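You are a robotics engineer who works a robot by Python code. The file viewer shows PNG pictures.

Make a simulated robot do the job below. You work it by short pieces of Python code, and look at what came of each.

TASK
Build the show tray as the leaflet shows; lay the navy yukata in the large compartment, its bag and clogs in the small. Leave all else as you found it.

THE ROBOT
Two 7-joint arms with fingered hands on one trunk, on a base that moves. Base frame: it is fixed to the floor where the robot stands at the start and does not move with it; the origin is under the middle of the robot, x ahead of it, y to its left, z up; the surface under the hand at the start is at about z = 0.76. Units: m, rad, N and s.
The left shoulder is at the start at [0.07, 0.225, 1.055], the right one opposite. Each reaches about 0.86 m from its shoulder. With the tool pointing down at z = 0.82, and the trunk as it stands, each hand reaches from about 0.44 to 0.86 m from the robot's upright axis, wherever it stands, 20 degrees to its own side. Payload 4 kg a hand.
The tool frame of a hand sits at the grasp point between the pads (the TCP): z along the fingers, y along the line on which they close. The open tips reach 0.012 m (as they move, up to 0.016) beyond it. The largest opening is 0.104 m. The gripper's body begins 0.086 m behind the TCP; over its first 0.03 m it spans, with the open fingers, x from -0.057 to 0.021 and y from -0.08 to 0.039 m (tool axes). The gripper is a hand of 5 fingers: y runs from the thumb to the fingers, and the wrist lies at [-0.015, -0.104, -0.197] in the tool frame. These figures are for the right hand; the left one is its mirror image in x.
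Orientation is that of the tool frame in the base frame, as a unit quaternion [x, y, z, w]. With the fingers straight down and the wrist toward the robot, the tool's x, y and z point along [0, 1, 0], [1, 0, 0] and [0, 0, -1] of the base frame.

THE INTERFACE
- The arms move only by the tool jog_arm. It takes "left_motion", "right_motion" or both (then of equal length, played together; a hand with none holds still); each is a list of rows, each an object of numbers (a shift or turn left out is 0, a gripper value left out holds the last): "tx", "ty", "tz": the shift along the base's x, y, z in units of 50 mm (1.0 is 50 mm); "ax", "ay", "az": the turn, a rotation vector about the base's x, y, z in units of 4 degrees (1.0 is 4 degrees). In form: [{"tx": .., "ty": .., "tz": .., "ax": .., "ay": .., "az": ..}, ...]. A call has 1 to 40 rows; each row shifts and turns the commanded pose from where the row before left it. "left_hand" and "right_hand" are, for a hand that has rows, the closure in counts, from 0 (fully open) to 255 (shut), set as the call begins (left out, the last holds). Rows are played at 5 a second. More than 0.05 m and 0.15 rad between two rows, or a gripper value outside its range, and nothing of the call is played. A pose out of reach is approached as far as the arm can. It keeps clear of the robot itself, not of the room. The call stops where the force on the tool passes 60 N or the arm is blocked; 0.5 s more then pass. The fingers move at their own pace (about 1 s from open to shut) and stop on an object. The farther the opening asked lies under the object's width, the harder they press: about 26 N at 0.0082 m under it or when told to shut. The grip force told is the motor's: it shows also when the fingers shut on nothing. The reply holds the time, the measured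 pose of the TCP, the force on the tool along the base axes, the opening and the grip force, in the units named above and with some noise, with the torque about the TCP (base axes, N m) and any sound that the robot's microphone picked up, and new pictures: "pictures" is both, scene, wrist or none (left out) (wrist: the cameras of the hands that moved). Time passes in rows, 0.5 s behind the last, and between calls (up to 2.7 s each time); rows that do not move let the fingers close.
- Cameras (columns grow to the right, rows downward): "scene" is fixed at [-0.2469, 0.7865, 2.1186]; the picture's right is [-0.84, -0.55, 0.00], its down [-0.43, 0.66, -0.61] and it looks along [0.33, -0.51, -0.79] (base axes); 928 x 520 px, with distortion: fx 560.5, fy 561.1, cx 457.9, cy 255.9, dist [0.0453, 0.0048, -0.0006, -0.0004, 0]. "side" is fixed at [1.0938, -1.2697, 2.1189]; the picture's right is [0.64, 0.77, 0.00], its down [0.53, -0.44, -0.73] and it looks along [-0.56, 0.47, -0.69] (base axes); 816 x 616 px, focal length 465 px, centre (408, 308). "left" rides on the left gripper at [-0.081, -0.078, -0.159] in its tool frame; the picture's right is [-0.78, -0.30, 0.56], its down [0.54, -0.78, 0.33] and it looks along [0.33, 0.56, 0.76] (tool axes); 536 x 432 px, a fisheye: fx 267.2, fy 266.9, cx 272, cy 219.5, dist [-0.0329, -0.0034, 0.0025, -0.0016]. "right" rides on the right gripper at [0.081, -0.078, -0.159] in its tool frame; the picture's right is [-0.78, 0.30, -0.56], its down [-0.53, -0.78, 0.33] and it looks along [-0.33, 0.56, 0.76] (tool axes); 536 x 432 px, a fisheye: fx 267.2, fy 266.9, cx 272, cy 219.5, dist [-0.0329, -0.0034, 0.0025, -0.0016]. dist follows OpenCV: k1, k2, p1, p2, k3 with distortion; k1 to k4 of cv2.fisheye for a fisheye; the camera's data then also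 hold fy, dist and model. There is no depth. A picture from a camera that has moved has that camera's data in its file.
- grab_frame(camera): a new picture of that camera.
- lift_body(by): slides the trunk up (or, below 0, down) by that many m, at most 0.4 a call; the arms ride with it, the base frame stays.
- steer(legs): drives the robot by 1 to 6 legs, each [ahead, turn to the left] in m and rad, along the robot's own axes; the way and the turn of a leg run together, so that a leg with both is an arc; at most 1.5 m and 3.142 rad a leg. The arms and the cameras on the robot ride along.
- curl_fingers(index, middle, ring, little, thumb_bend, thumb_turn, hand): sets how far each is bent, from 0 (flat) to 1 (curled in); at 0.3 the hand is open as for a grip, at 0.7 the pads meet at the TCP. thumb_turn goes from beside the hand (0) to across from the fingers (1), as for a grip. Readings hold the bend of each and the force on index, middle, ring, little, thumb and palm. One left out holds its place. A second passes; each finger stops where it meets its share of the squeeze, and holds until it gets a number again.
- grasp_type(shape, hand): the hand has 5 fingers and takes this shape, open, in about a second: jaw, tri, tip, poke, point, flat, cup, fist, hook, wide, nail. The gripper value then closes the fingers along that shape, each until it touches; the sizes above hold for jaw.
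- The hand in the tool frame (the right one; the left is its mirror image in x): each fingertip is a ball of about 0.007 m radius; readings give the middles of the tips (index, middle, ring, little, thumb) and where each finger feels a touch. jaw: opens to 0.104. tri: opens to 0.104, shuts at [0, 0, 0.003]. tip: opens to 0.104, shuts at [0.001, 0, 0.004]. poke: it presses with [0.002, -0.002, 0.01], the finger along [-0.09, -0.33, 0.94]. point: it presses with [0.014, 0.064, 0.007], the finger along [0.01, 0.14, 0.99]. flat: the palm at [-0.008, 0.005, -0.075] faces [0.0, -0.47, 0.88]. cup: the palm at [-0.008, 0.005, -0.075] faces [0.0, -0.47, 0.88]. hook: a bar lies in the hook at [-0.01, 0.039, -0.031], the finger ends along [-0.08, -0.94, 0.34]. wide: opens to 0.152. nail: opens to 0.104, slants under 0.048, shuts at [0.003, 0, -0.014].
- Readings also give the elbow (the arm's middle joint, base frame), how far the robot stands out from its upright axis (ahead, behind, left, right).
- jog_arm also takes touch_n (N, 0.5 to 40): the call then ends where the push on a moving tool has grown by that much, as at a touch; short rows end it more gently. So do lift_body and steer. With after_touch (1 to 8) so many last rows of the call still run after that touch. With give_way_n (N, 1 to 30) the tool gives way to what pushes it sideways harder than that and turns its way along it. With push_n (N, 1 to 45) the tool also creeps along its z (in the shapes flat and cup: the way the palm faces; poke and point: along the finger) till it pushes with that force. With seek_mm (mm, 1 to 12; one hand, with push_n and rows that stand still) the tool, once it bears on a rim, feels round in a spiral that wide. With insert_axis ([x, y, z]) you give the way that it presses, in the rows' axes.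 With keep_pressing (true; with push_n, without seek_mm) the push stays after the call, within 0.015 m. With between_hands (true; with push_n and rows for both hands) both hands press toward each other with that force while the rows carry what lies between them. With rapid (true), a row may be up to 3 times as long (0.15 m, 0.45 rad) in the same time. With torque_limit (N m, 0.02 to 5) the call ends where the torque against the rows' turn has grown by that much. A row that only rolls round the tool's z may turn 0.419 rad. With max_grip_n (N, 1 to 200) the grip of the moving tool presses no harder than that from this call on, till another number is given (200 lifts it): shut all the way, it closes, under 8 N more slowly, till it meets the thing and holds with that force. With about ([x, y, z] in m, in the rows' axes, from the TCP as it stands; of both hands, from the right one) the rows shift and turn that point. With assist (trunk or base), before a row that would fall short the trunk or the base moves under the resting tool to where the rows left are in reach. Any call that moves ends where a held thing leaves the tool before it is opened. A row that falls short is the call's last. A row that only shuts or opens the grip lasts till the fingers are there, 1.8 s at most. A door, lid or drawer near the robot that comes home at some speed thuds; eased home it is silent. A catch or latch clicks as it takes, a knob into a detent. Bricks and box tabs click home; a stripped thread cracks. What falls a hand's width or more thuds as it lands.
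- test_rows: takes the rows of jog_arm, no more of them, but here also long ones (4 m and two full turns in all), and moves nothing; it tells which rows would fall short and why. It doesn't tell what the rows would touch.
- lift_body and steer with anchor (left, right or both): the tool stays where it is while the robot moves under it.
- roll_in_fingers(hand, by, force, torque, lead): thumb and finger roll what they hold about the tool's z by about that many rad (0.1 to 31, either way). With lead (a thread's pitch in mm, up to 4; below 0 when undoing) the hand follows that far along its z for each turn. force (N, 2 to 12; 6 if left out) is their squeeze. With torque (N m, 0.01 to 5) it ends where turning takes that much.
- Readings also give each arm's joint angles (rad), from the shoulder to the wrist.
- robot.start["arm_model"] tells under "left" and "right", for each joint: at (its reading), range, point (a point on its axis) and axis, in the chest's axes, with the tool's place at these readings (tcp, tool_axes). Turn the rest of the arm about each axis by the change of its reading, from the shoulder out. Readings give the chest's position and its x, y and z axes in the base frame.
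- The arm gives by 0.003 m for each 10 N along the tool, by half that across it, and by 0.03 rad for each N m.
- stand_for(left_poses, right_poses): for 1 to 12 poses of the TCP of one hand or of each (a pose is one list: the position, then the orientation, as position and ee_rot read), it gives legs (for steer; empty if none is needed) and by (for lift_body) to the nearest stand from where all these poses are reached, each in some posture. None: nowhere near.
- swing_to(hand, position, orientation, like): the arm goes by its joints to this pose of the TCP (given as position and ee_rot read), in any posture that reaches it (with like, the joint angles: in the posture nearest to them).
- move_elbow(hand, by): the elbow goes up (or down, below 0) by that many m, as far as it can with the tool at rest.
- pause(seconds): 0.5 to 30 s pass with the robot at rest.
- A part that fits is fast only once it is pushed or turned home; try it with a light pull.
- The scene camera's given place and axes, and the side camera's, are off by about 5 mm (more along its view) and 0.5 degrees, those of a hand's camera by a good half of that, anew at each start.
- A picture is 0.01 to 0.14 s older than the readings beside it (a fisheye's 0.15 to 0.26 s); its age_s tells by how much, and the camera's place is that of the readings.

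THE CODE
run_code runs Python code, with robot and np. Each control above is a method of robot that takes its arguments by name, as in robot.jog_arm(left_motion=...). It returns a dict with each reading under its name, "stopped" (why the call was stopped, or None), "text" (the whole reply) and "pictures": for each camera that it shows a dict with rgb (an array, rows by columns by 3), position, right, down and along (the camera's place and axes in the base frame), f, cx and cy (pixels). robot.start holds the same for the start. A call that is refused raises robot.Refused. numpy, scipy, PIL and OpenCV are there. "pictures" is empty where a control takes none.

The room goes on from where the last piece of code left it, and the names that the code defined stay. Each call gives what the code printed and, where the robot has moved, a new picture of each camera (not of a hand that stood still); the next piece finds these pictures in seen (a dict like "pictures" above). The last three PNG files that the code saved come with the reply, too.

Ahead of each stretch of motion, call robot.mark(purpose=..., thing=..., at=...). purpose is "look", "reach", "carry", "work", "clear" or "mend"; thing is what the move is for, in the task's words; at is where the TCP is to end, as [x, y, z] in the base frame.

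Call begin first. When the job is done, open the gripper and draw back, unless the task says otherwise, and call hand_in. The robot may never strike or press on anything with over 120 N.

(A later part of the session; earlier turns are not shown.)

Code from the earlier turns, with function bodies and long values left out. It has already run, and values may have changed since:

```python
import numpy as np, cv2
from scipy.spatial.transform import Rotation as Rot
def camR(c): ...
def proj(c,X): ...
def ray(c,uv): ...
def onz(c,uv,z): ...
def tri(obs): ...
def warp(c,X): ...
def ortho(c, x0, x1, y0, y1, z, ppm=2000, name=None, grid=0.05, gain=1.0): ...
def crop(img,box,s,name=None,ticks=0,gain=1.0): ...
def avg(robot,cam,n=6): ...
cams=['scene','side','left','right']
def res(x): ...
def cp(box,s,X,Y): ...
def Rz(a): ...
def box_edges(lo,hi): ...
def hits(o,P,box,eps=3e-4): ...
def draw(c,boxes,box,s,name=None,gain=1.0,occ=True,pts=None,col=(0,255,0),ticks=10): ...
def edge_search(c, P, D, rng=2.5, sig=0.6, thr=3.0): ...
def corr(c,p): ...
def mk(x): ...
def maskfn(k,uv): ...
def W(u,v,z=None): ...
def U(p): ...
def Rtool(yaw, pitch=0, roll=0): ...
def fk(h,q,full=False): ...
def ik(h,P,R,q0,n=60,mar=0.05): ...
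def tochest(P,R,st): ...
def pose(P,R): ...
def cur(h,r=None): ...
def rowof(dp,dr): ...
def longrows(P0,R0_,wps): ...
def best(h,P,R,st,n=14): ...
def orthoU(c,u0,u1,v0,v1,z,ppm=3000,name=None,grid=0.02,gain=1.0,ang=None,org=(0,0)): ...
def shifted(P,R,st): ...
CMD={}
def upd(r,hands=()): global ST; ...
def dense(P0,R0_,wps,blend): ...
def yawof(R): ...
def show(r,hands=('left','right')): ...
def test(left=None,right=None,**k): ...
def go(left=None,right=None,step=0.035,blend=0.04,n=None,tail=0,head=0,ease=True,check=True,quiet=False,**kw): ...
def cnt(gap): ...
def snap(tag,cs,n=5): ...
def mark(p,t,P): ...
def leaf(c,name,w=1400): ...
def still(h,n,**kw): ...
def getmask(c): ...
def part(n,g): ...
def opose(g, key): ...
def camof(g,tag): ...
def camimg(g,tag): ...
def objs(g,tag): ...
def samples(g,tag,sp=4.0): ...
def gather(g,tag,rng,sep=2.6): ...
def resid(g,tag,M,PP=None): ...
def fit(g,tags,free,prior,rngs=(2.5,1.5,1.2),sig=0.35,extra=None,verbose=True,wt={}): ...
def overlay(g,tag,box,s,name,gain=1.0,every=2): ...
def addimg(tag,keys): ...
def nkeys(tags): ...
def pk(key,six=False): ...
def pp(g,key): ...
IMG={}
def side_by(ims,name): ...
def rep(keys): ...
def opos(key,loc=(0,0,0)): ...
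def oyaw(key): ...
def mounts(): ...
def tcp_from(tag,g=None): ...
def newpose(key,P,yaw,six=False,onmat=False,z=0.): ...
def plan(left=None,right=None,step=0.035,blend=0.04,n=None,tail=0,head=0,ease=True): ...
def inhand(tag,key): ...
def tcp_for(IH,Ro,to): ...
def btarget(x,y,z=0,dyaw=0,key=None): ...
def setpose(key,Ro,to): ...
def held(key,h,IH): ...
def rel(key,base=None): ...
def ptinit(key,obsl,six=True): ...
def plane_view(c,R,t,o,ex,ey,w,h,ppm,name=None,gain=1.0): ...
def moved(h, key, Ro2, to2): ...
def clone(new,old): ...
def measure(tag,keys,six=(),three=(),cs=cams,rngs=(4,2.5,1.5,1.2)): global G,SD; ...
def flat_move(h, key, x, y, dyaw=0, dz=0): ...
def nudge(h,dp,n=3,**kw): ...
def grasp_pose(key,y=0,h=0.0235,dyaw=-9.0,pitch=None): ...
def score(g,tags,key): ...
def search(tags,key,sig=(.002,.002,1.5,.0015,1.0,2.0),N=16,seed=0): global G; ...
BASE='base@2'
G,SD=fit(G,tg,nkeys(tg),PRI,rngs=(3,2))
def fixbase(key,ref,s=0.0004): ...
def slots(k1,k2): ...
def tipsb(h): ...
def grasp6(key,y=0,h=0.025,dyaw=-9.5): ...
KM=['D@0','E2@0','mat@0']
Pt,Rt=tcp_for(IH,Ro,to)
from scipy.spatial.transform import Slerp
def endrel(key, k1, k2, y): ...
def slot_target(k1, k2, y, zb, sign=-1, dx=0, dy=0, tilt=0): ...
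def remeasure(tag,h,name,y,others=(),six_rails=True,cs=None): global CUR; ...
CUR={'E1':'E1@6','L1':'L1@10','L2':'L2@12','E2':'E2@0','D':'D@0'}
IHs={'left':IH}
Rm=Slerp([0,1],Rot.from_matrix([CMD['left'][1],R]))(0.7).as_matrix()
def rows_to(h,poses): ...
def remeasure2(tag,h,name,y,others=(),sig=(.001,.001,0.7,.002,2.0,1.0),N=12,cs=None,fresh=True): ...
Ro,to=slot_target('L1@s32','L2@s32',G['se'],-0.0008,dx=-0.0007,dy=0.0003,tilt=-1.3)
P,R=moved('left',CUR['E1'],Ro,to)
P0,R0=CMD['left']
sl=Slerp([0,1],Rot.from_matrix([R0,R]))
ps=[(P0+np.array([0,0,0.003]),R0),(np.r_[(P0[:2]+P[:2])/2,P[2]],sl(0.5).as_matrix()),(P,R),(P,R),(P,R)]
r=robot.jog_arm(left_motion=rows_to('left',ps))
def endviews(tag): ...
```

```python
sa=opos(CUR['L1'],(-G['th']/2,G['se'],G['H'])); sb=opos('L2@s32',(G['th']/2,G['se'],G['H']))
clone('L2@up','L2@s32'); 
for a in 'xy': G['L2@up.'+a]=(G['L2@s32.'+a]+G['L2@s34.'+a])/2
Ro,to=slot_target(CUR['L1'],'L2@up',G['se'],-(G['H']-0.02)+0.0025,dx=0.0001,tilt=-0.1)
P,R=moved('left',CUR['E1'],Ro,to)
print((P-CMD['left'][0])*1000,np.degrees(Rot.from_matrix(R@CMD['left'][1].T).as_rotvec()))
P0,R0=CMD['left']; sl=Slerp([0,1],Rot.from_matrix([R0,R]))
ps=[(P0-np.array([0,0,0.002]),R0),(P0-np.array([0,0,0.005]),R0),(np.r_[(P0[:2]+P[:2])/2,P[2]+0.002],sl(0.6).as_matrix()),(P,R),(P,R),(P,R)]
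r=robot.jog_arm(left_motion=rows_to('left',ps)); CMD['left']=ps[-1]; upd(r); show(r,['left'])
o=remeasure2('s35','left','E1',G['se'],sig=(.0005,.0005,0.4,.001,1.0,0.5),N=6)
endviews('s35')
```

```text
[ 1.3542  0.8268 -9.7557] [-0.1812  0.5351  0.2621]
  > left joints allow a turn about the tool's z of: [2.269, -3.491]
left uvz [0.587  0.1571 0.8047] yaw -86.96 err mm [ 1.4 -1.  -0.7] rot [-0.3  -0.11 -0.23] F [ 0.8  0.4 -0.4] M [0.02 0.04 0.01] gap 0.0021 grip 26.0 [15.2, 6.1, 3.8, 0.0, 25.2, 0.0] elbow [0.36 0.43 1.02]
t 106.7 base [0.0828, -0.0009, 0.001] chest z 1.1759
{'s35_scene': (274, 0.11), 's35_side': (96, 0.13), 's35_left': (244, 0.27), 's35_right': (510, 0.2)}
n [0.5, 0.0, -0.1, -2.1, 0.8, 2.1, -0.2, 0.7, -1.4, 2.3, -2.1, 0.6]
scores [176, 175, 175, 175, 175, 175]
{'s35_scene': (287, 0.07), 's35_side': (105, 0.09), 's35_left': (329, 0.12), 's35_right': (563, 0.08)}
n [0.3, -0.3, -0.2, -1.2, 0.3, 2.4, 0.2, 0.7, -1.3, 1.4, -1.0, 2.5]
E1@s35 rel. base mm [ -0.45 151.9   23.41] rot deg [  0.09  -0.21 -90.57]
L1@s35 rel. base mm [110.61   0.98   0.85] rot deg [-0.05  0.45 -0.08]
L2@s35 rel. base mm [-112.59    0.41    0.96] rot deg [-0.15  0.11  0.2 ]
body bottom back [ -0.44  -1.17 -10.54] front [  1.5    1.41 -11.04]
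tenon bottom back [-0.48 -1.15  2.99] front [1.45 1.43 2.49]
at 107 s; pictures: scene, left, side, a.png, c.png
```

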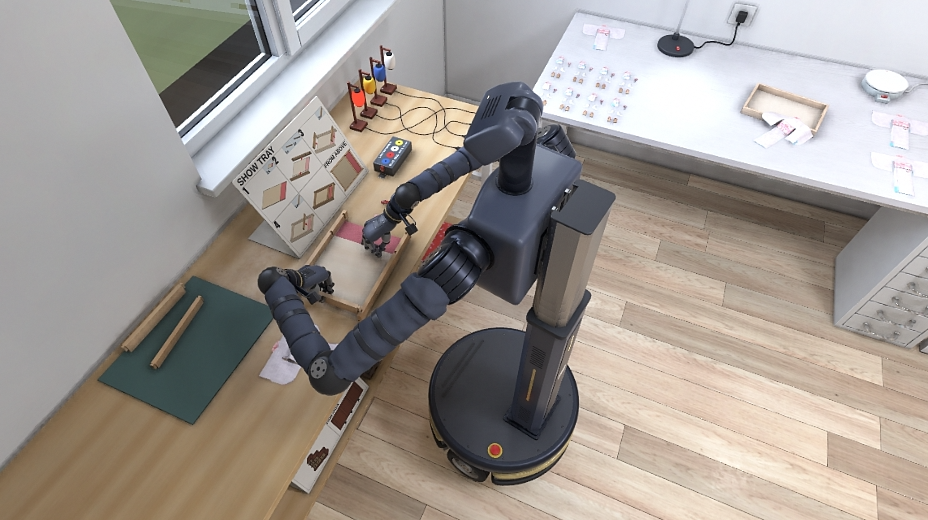

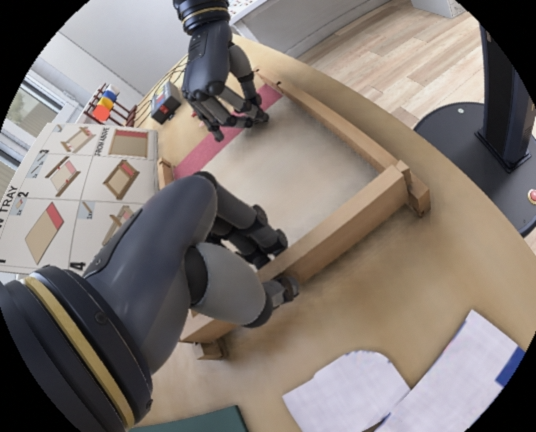

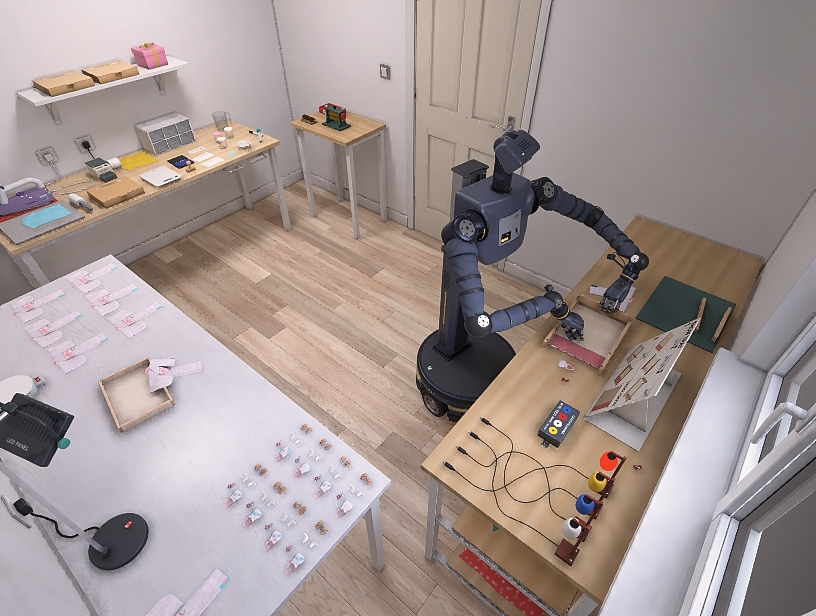

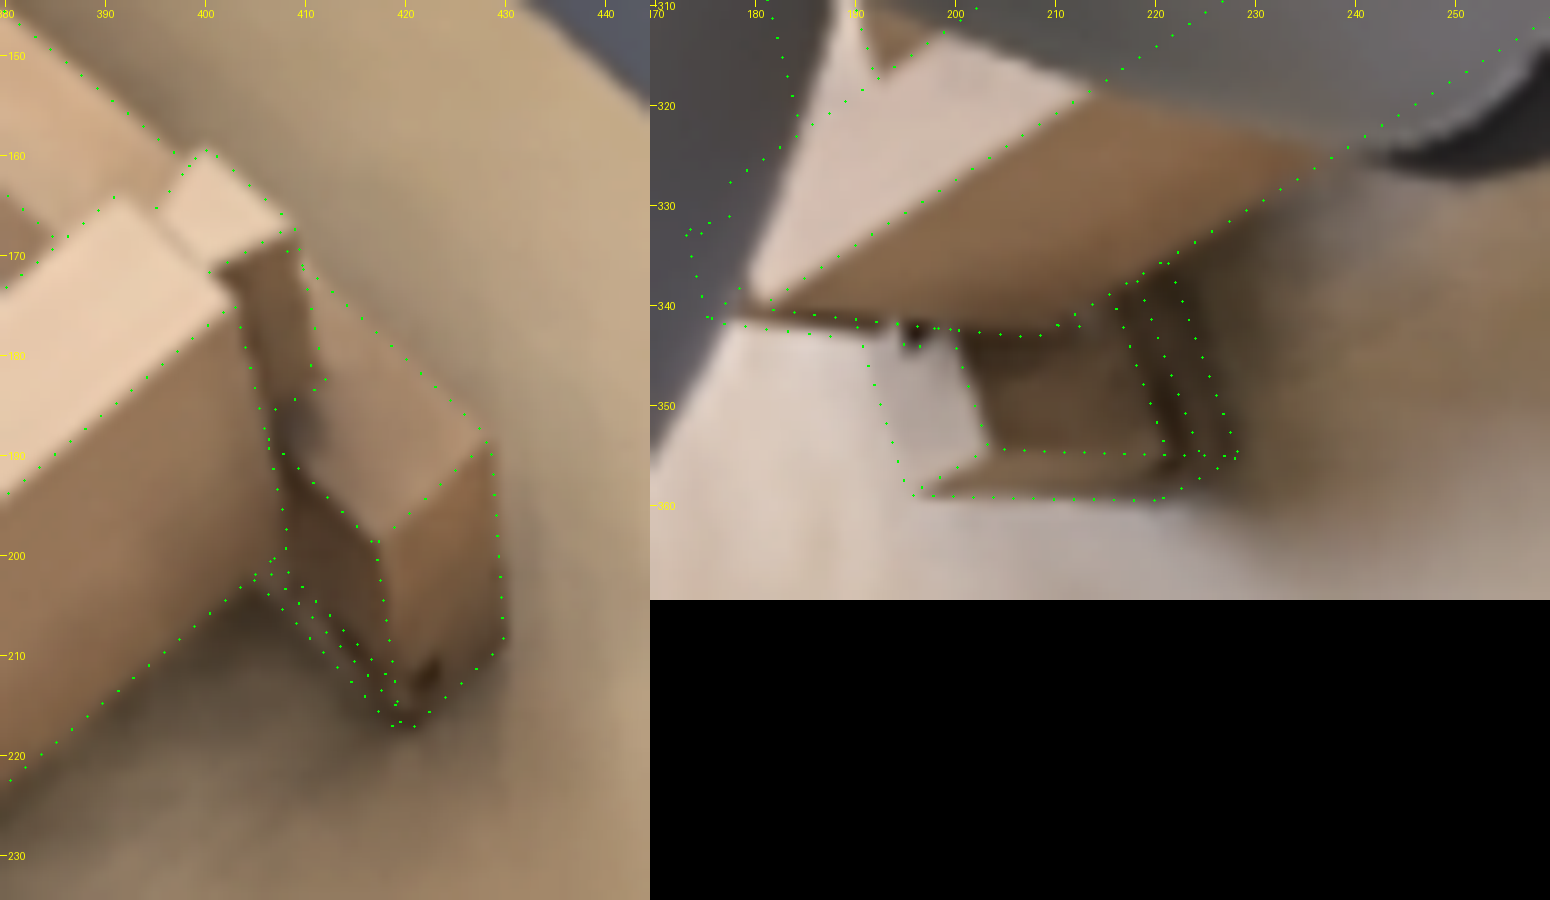

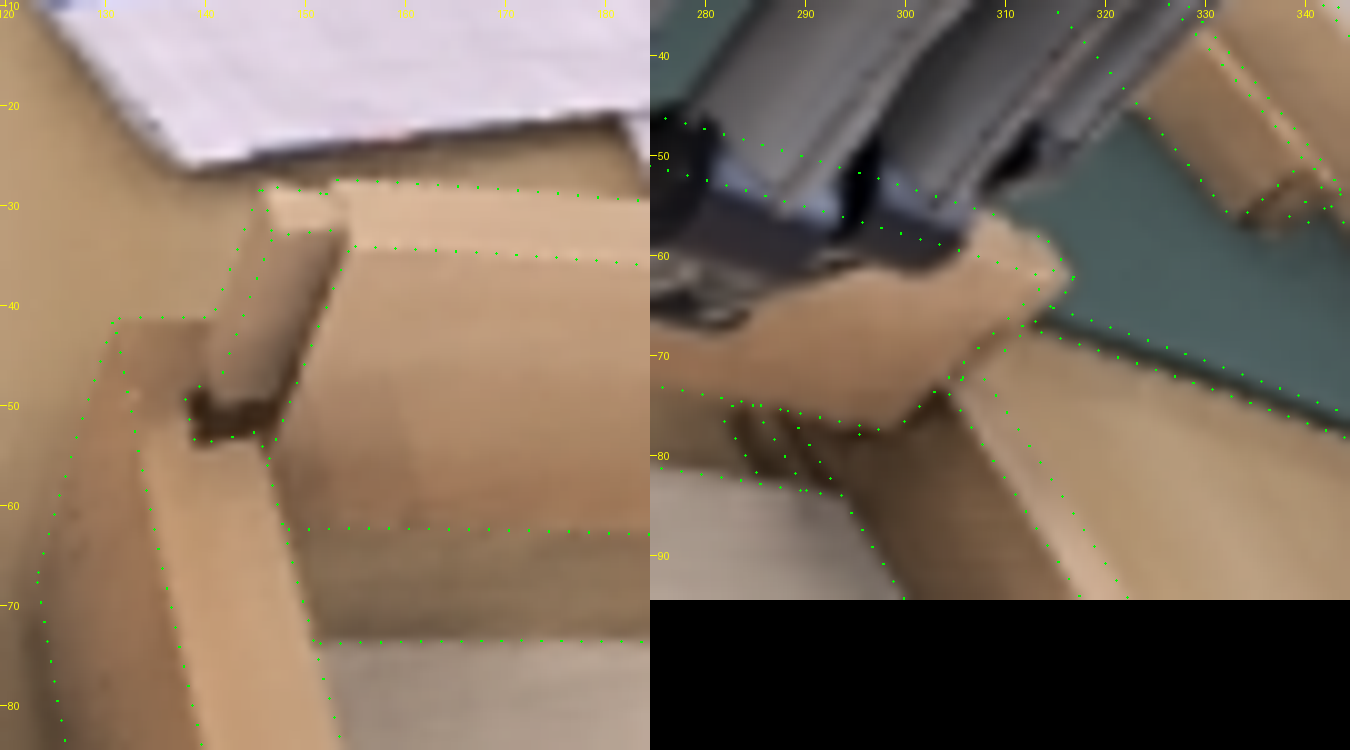

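```python
Ro,to=slot_target(CUR['L1'],CUR['L2'],G['se'],-(G['H']-0.02)+0.0005,dx=-0.0004,dy=0.0009,tilt=-0.2)
P,R=moved('left',CUR['E1'],Ro,to)
print((P-CMD['left'][0])*1000,np.degrees(Rot.from_matrix(R@CMD['left'][1].T).as_rotvec()))
Rb,tb=btarget(0,0); ex,ey,ez=Rb.T
ps=[(P+ez*0.001,R),(P,R),(P-ez*0.002,R)]+[(P-ez*(0.002+0.0001*i)-ey*0.00025*i,R) for i in range(1,9)]
ps+=[ps[-1]]*2
r=robot.jog_arm(left_motion=rows_to('left',ps)); CMD['left']=ps[-1]; upd(r); show(r,['left'])
o=remeasure2('s36','left','E1',G['se'],sig=(.0005,.0005,0.4,.001,1.0,0.5),N=6)
endviews('s36')
```

```text
[-1.0592  0.539  -2.2428] [0.0757 0.005  0.7023]
  > left joints allow a turn about the tool's z of: [2.269, -3.491]
left uvz [0.587  0.1564 0.8004] yaw -85.82 err mm [ 2.3 -0.3  0. ] rot [ 0.01 -0.02  0.2 ] F [-1.   0.8 -0.2] M [-0.01  0.01  0.06] gap 0.0022 grip 25.7 [15.2, 6.8, 2.2, 0.2, 24.8, 0.0] elbow [0.36 0.43 1.02]
t 109.4 base [0.0828, -0.0009, 0.001] chest z 1.1759
{'s36_scene': (274, 0.11), 's36_side': (95, 0.12), 's36_left': (268, 0.28), 's36_right': (498, 0.13)}
n [-0.5, 1.2, -0.7, 0.0, 0.0, 3.7, 0.4, 0.7, -1.2, 1.6, -0.7, 1.1]
scores [185, 185, 185, 185, 185, 185]
{'s36_scene': (287, 0.07), 's36_side': (81, 0.09), 's36_left': (359, 0.12), 's36_right': (545, 0.09)}
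n [-0.3, 1.1, -1.1, 0.5, 0.1, 3.6, 0.1, 0.8, -1.3, 0.9, -0.9, 2.8]
E1@s36 rel. base mm [ -1.41 151.16  18.53] rot deg [  0.47   0.51 -89.96]
L1@s36 rel. base mm [110.52   0.5    0.82] rot deg [-0.15  0.32 -0.06]
L2@s36 rel. base mm [-112.84    0.5     0.77] rot deg [-0.18  0.19  0.3 ]
body bottom back [ -1.16  -0.38 -15.49] front [  1.    -0.56 -15.23]
tenon bottom back [-1.16 -0.53 -1.96] front [ 1.01 -0.71 -1.7 ]
at 109 s; pictures: scene, left, side, a.png, c.png
```

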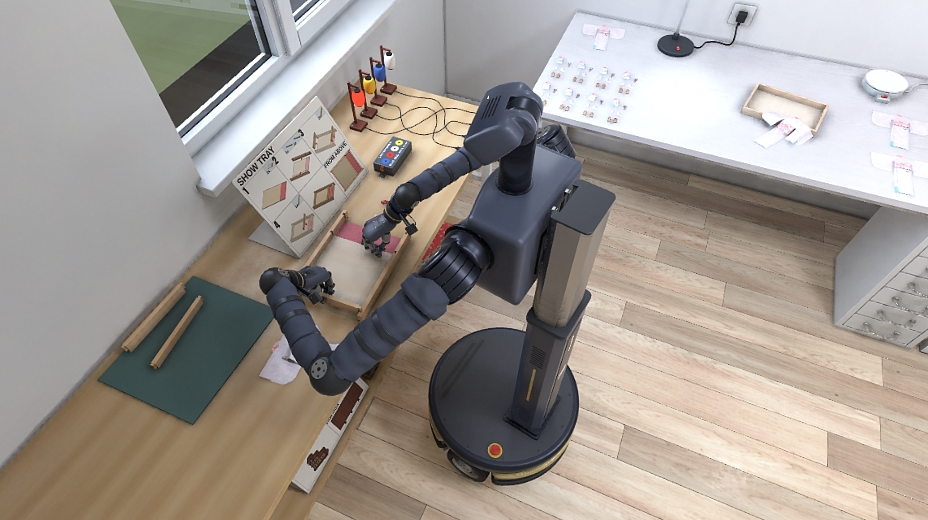

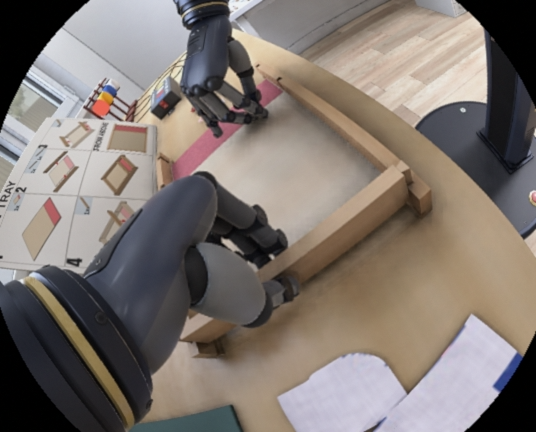

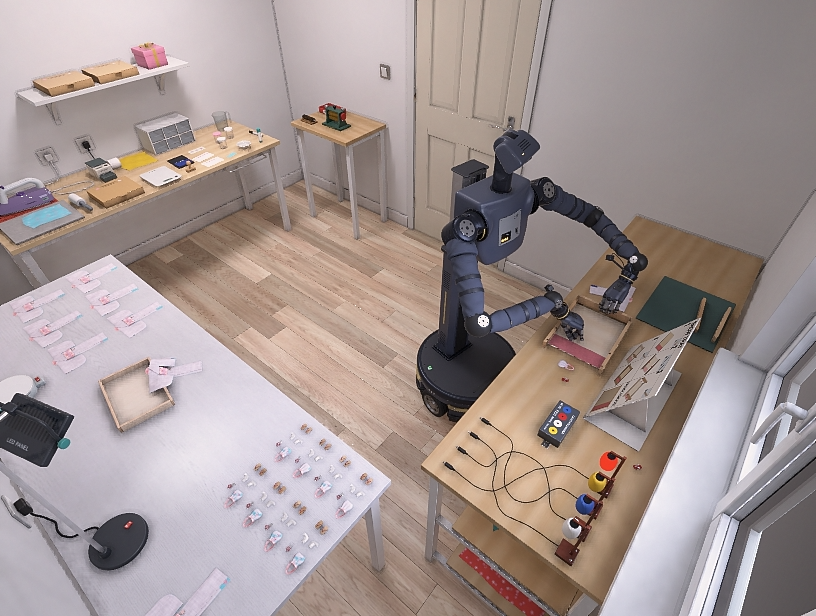

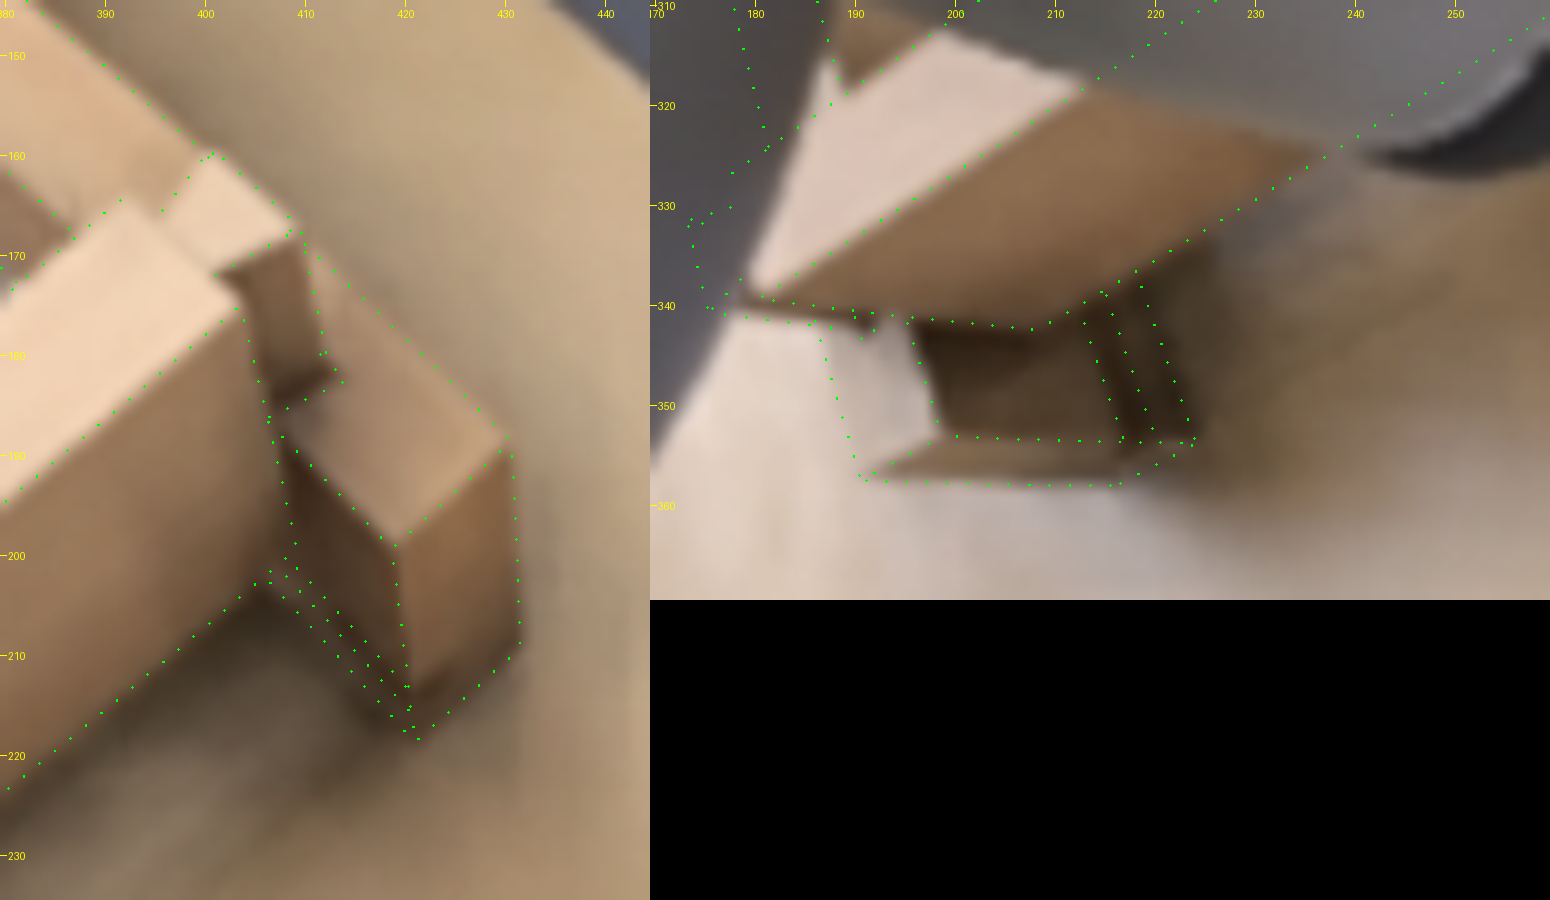

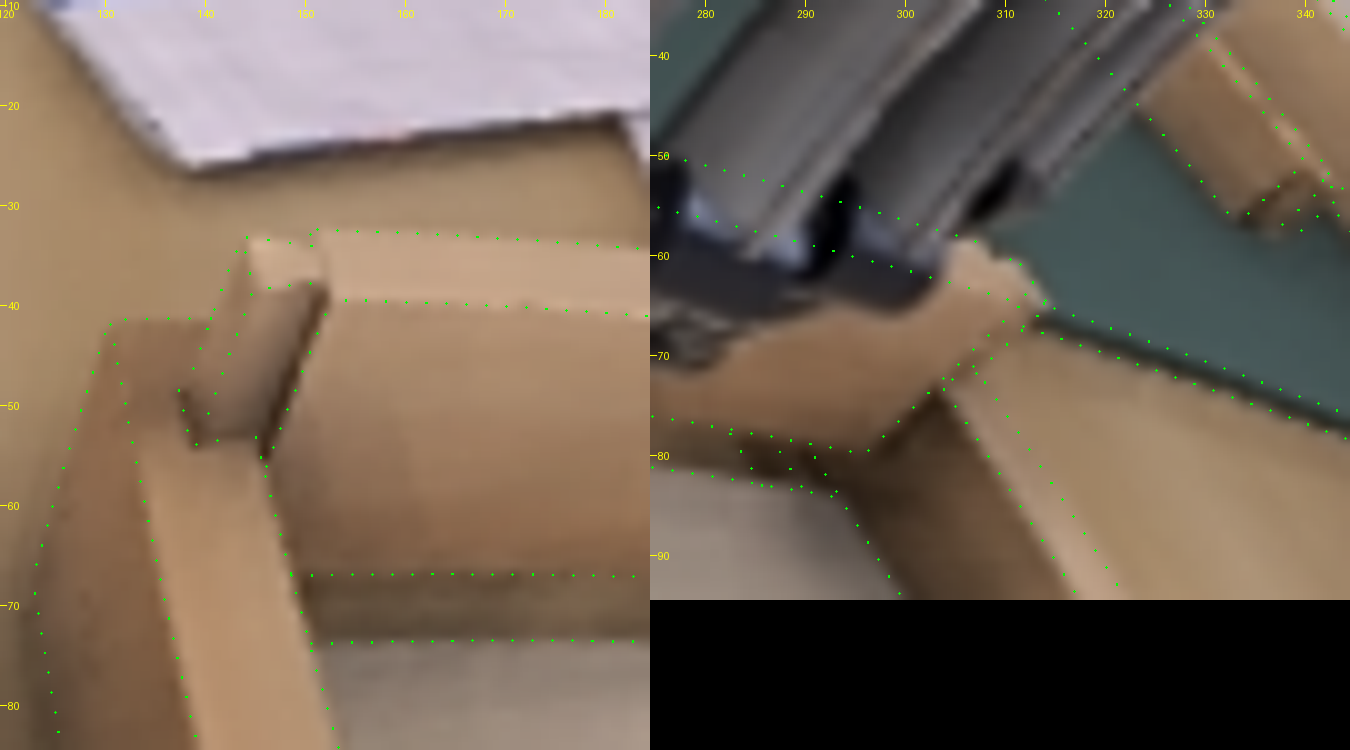

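```python
P,R=CMD['left']
ps=[(P-ez*z+ex*0.0007*min(1,z/0.008),R) for z in np.arange(0.002,0.0221,0.002)]
mark('work','end rail',ps[-2][0])
r=robot.jog_arm(left_motion=rows_to('left',ps),touch_n=12); upd(r); CMD['left']=ps[-1]; show(r,['left'])
if r['stopped']: CMD['left']=(np.r_[ps[-1][0][:2],cur('left')[0][2]],R)
print([l for l in r['text'].split('\n') if 'sound' in l or 'heard' in l or 'click' in l])
o=remeasure2('s37','left','E1',G['se'],sig=(.0005,.0005,0.4,.002,1.0,0.5),N=6)
endviews('s37')
```

```text
STOPPED: stopped in row 9 (left hand): the force on the tool changed by as much as was asked; the commanded pose now lies on the row's line, as far along as the tool got
  > left joints allow a turn about the tool's z of: [2.269, -2.618]
  > stopped in row 9 (left hand): the force on the tool changed by as much as was asked; the commanded pose now lies on the row's line, as far along as the tool got
left uvz [0.5881 0.1551 0.7925] yaw -85.94 err mm [ 2.7 -1.6 14.1] rot [-0.   -0.14  0.09] F [-0.5  1.3  3.1] M [ 0.02 -0.06  0.03] gap 0.0025 grip 25.7 [15.9, 6.7, 2.5, 0.1, 25.8, 0.1] elbow [0.36 0.42 1.01]
t 111.7 base [0.0828, -0.0009, 0.001] chest z 1.1754
[]
{'s37_scene': (277, 0.11), 's37_side': (93, 0.13), 's37_left': (269, 0.21), 's37_right': (391, 0.35)}
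n [1.6, -1.1, -1.9, 2.0, 1.8, 1.2, -0.9, 1.9, -1.9, 0.2, -0.2, 2.3]
scores [167, 166, 166, 166, 165, 165]
{'s37_scene': (282, 0.07), 's37_side': (89, 0.09), 's37_left': (359, 0.12), 's37_right': (490, 0.08)}
n [0.3, 0.2, -0.9, -0.5, 0.5, 3.3, -0.5, 1.9, -1.9, 0.2, 0.1, 2.8]
E1@s37 rel. base mm [  0.4  150.01  10.14] rot deg [  0.1    0.09 -90.41]
L1@s37 rel. base mm [110.72  -1.27   0.8 ] rot deg [-0.06  0.42 -0.12]
L2@s37 rel. base mm [-111.81    0.05    0.85] rot deg [-0.1   0.19 -0.01]
body bottom back [  0.24  -0.52 -24.07] front [  0.95  -0.36 -23.97]
tenon bottom back [  0.24  -0.55 -10.53] front [  0.95  -0.39 -10.44]
at 112 s; pictures: scene, left, side, a.png, c.png
```

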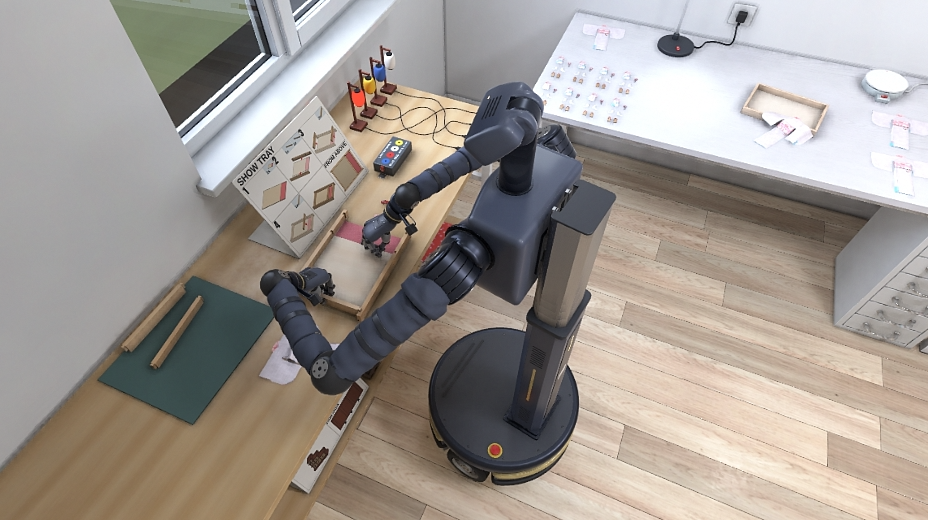

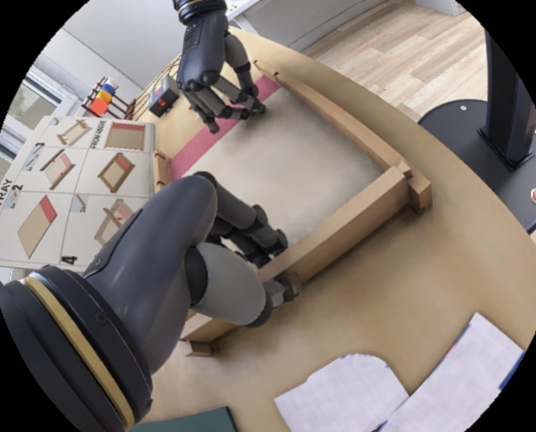

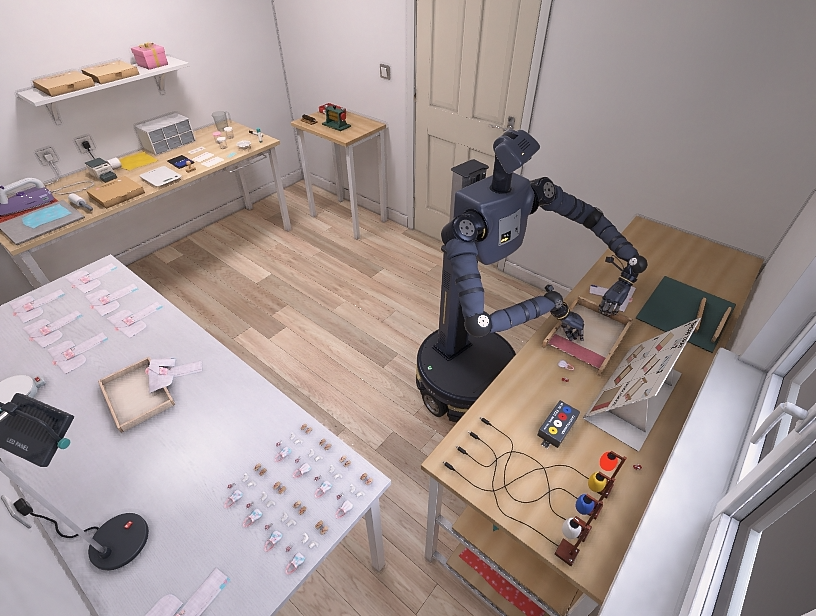

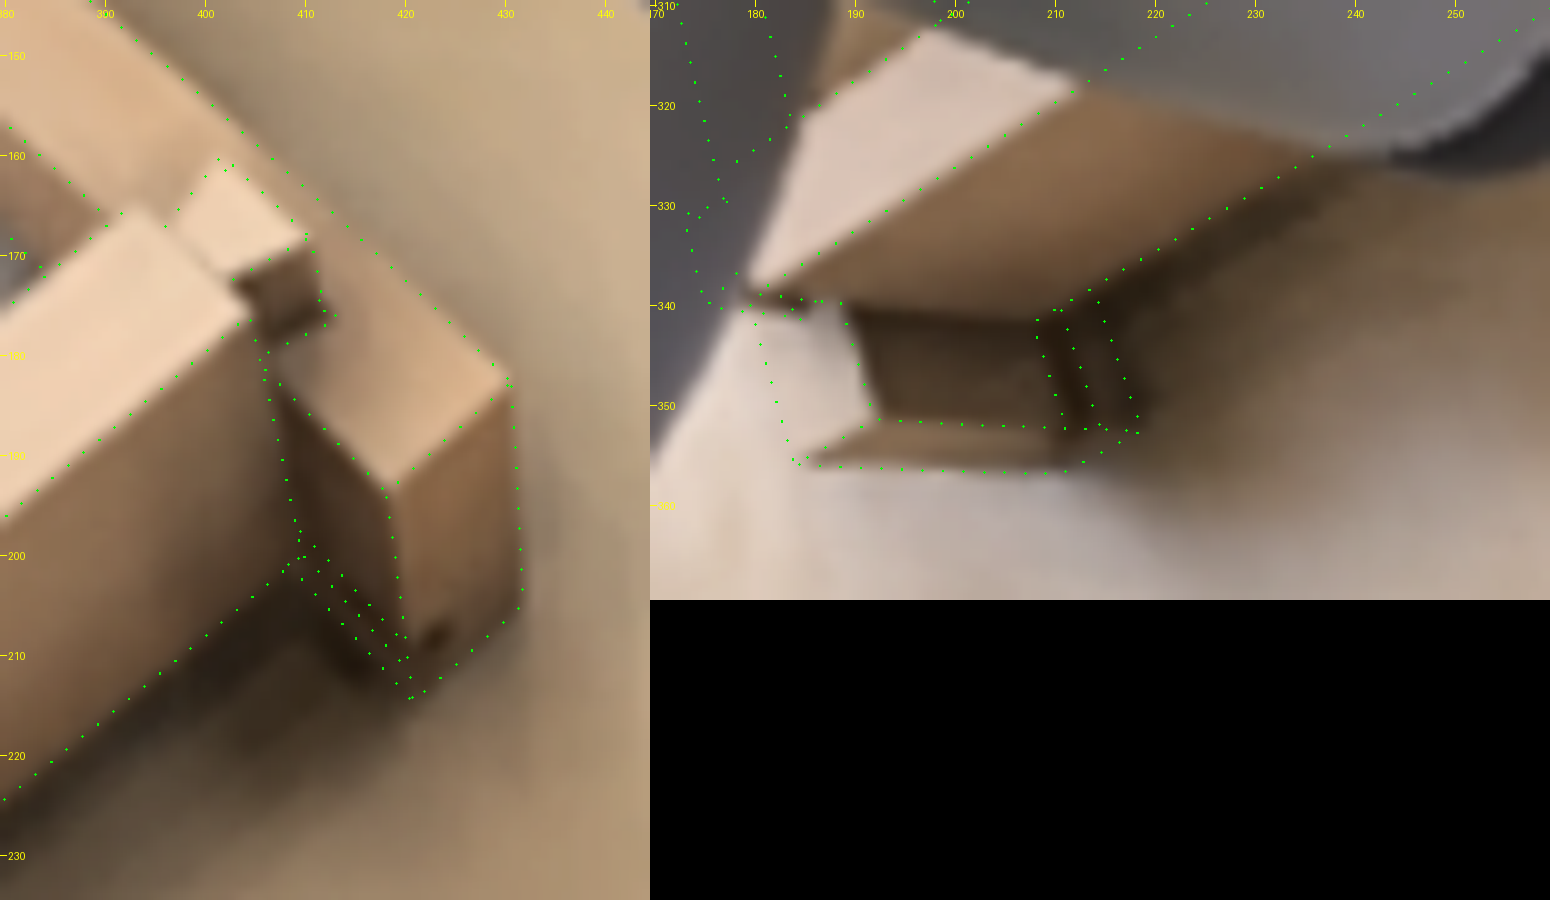

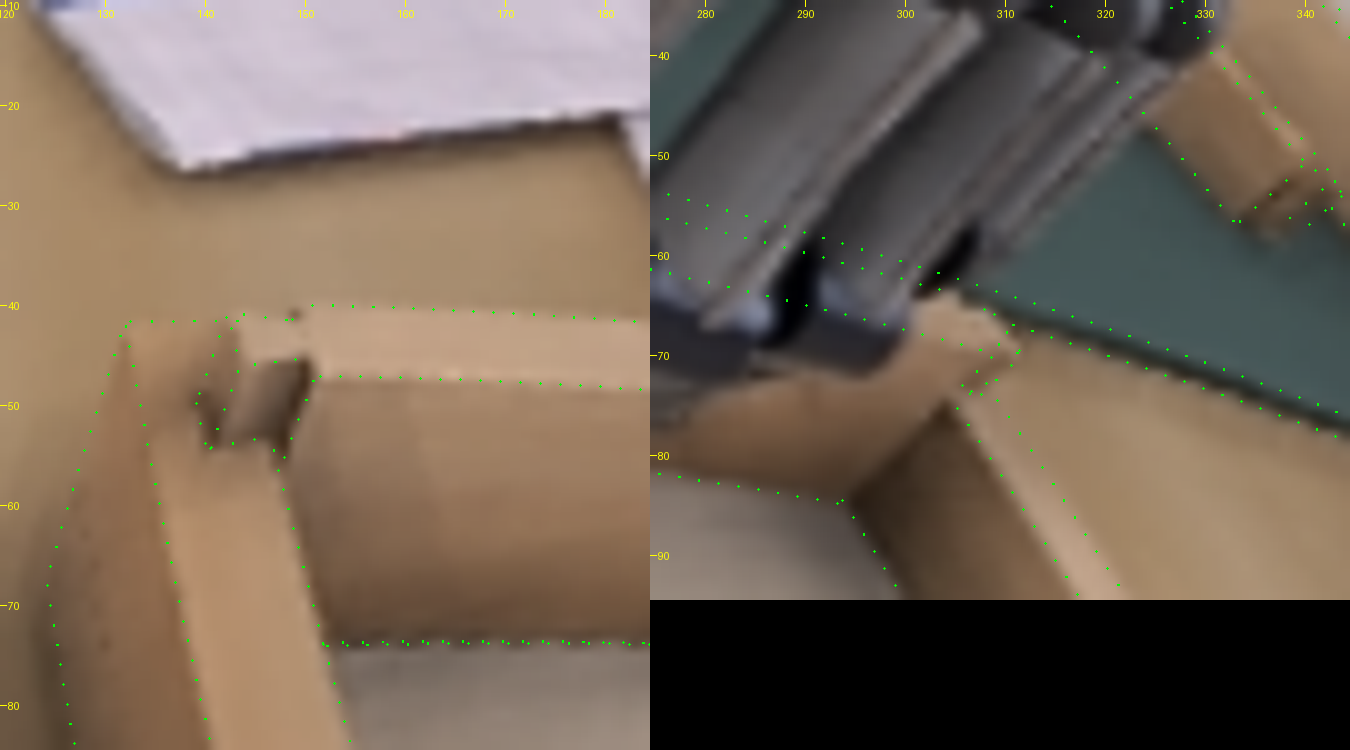

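```python
P,R=CMD['left']; P=np.r_[P[:2],0.7916]; CMD['left']=(P,R)
R2=Rz(np.radians(0.35))@R; P2=P+ey*0.0022-ex*0.0008
ps=[(P+ez*0.0012+ey*0.0005,R),(P2+ez*0.0012,R2),(P2+ez*0.0008,R2)]+[(P2-ez*z,R2) for z in np.arange(0.001,0.0151,0.002)]
r=robot.jog_arm(left_motion=rows_to('left',ps),touch_n=14); upd(r); CMD['left']=ps[-1]; show(r,['left'])
if r['stopped']: CMD['left']=(np.r_[ps[-1][0][:2],cur('left')[0][2]-0.001],R2)
print(r['text'][:330]); print(list(r.keys()))
o=remeasure2('s38','left','E1',G['se'],sig=(.0005,.0005,0.4,.002,1.0,0.5),N=6)
endviews('s38')
```

```text
STOPPED: stopped in row 11 (left hand): the force on the tool changed by as much as was asked; the commanded pose now lies on the row's line, as far along as the tool got
  > left joints allow a turn about the tool's z of: [2.269, -2.618]
  > stopped in row 11 (left hand): the force on the tool changed by as much as was asked; the commanded pose now lies on the row's line, as far along as the tool got
left uvz [0.5868 0.1584 0.7832] yaw -85.82 err mm [ 2.2 -0.5  6.6] rot [-0.1  -0.01 -0.15] F [ 0.4 -0.1 -0.7] M [-0.01 -0.01  0.  ] gap 0.0025 grip 25.9 [16.4, 6.5, 2.6, 0.2, 25.4, 0.0] elbow [0.36 0.42 1.01]
t 114.6 base [0.0828, -0.0009, 0.001] chest z 1.1763
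time: 114.6
left_position: [0.5492, 0.2603, 0.7832]
left_ee_rot: [0.999, 0.036, -0.023, 0.02]
left_wrist_force: [0.4, 0.0, -0.7]
left_moment: [-0.01, -0.01, 0.0]
left_finger_gap: 0.0025
left_gripper_force: 25.9
left_shape: jaw
left_bend: [0.69, 0.7, 0.71, 0.71, 0.65, 1.0]
left_finger forces: [16.4, 6.5, 2.6, 0.2, 25.4, 0.0]
left
['stopped', 'text', 'time', 'left_position', 'left_ee_rot', 'left_wrist_force', 'left_moment', 'left_finger_gap', 'left_gripper_force', 'left_shape', 'left_bend', 'left_finger forces', 'left_fingertips', 'left_touch', 'left_joint angles', 'left_elbow', 'right_position', 'right_ee_rot', 'right_wrist_force', 'right_still pressing with', 'right_moment', 'right_finger_gap', 'right_gripper_force', 'right_shape', 'right_bend', 'right_finger forces', 'right_fingertips', 'right_joint angles', 'right_elbow', "left joints allow a turn about the tool's z of", 'trunk travel left (down, up)', 'robot x, y, heading', 'stands out', 'chest position', 'chest axes', 'stopped in row 11 (left hand)', 'pictures']
{'s38_scene': (279, 0.11), 's38_side': (93, 0.12), 's38_left': (233, 0.14), 's38_right': (479, 0.11)}
n [-0.8, 0.4, 1.2, -2.6, 2.0, 1.9, -0.0, 1.6, -1.7, 0.6, -0.0, 3.0]
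scores [132, 132, 132, 132, 126, 124]
{'s38_scene': (284, 0.07), 's38_side': (89, 0.09), 's38_left': (288, 0.11), 's38_right': (513, 0.09)}
n [-0.4, -0.2, 0.7, -2.1, 1.5, 1.5, -0.8, 2.0, -2.2, 0.5, 0.1, 1.3]
E1@s38 rel. base mm [-22.11 154.2    0.56] rot deg [ -0.04   0.4  -90.69]
L1@s38 rel. base mm [110.62  -0.81   0.32] rot deg [0.04 0.4  0.07]
L2@s38 rel. base mm [-112.69    3.01    0.68] rot deg [ 0.11  0.19 -0.04]
body bottom back [-21.67   2.75 -33.96] front [-20.75   1.51 -33.41]
tenon bottom back [-21.6    2.7  -20.43] front [-20.68   1.46 -19.88]
at 115 s; pictures: scene, left, side, a.png, c.png
```

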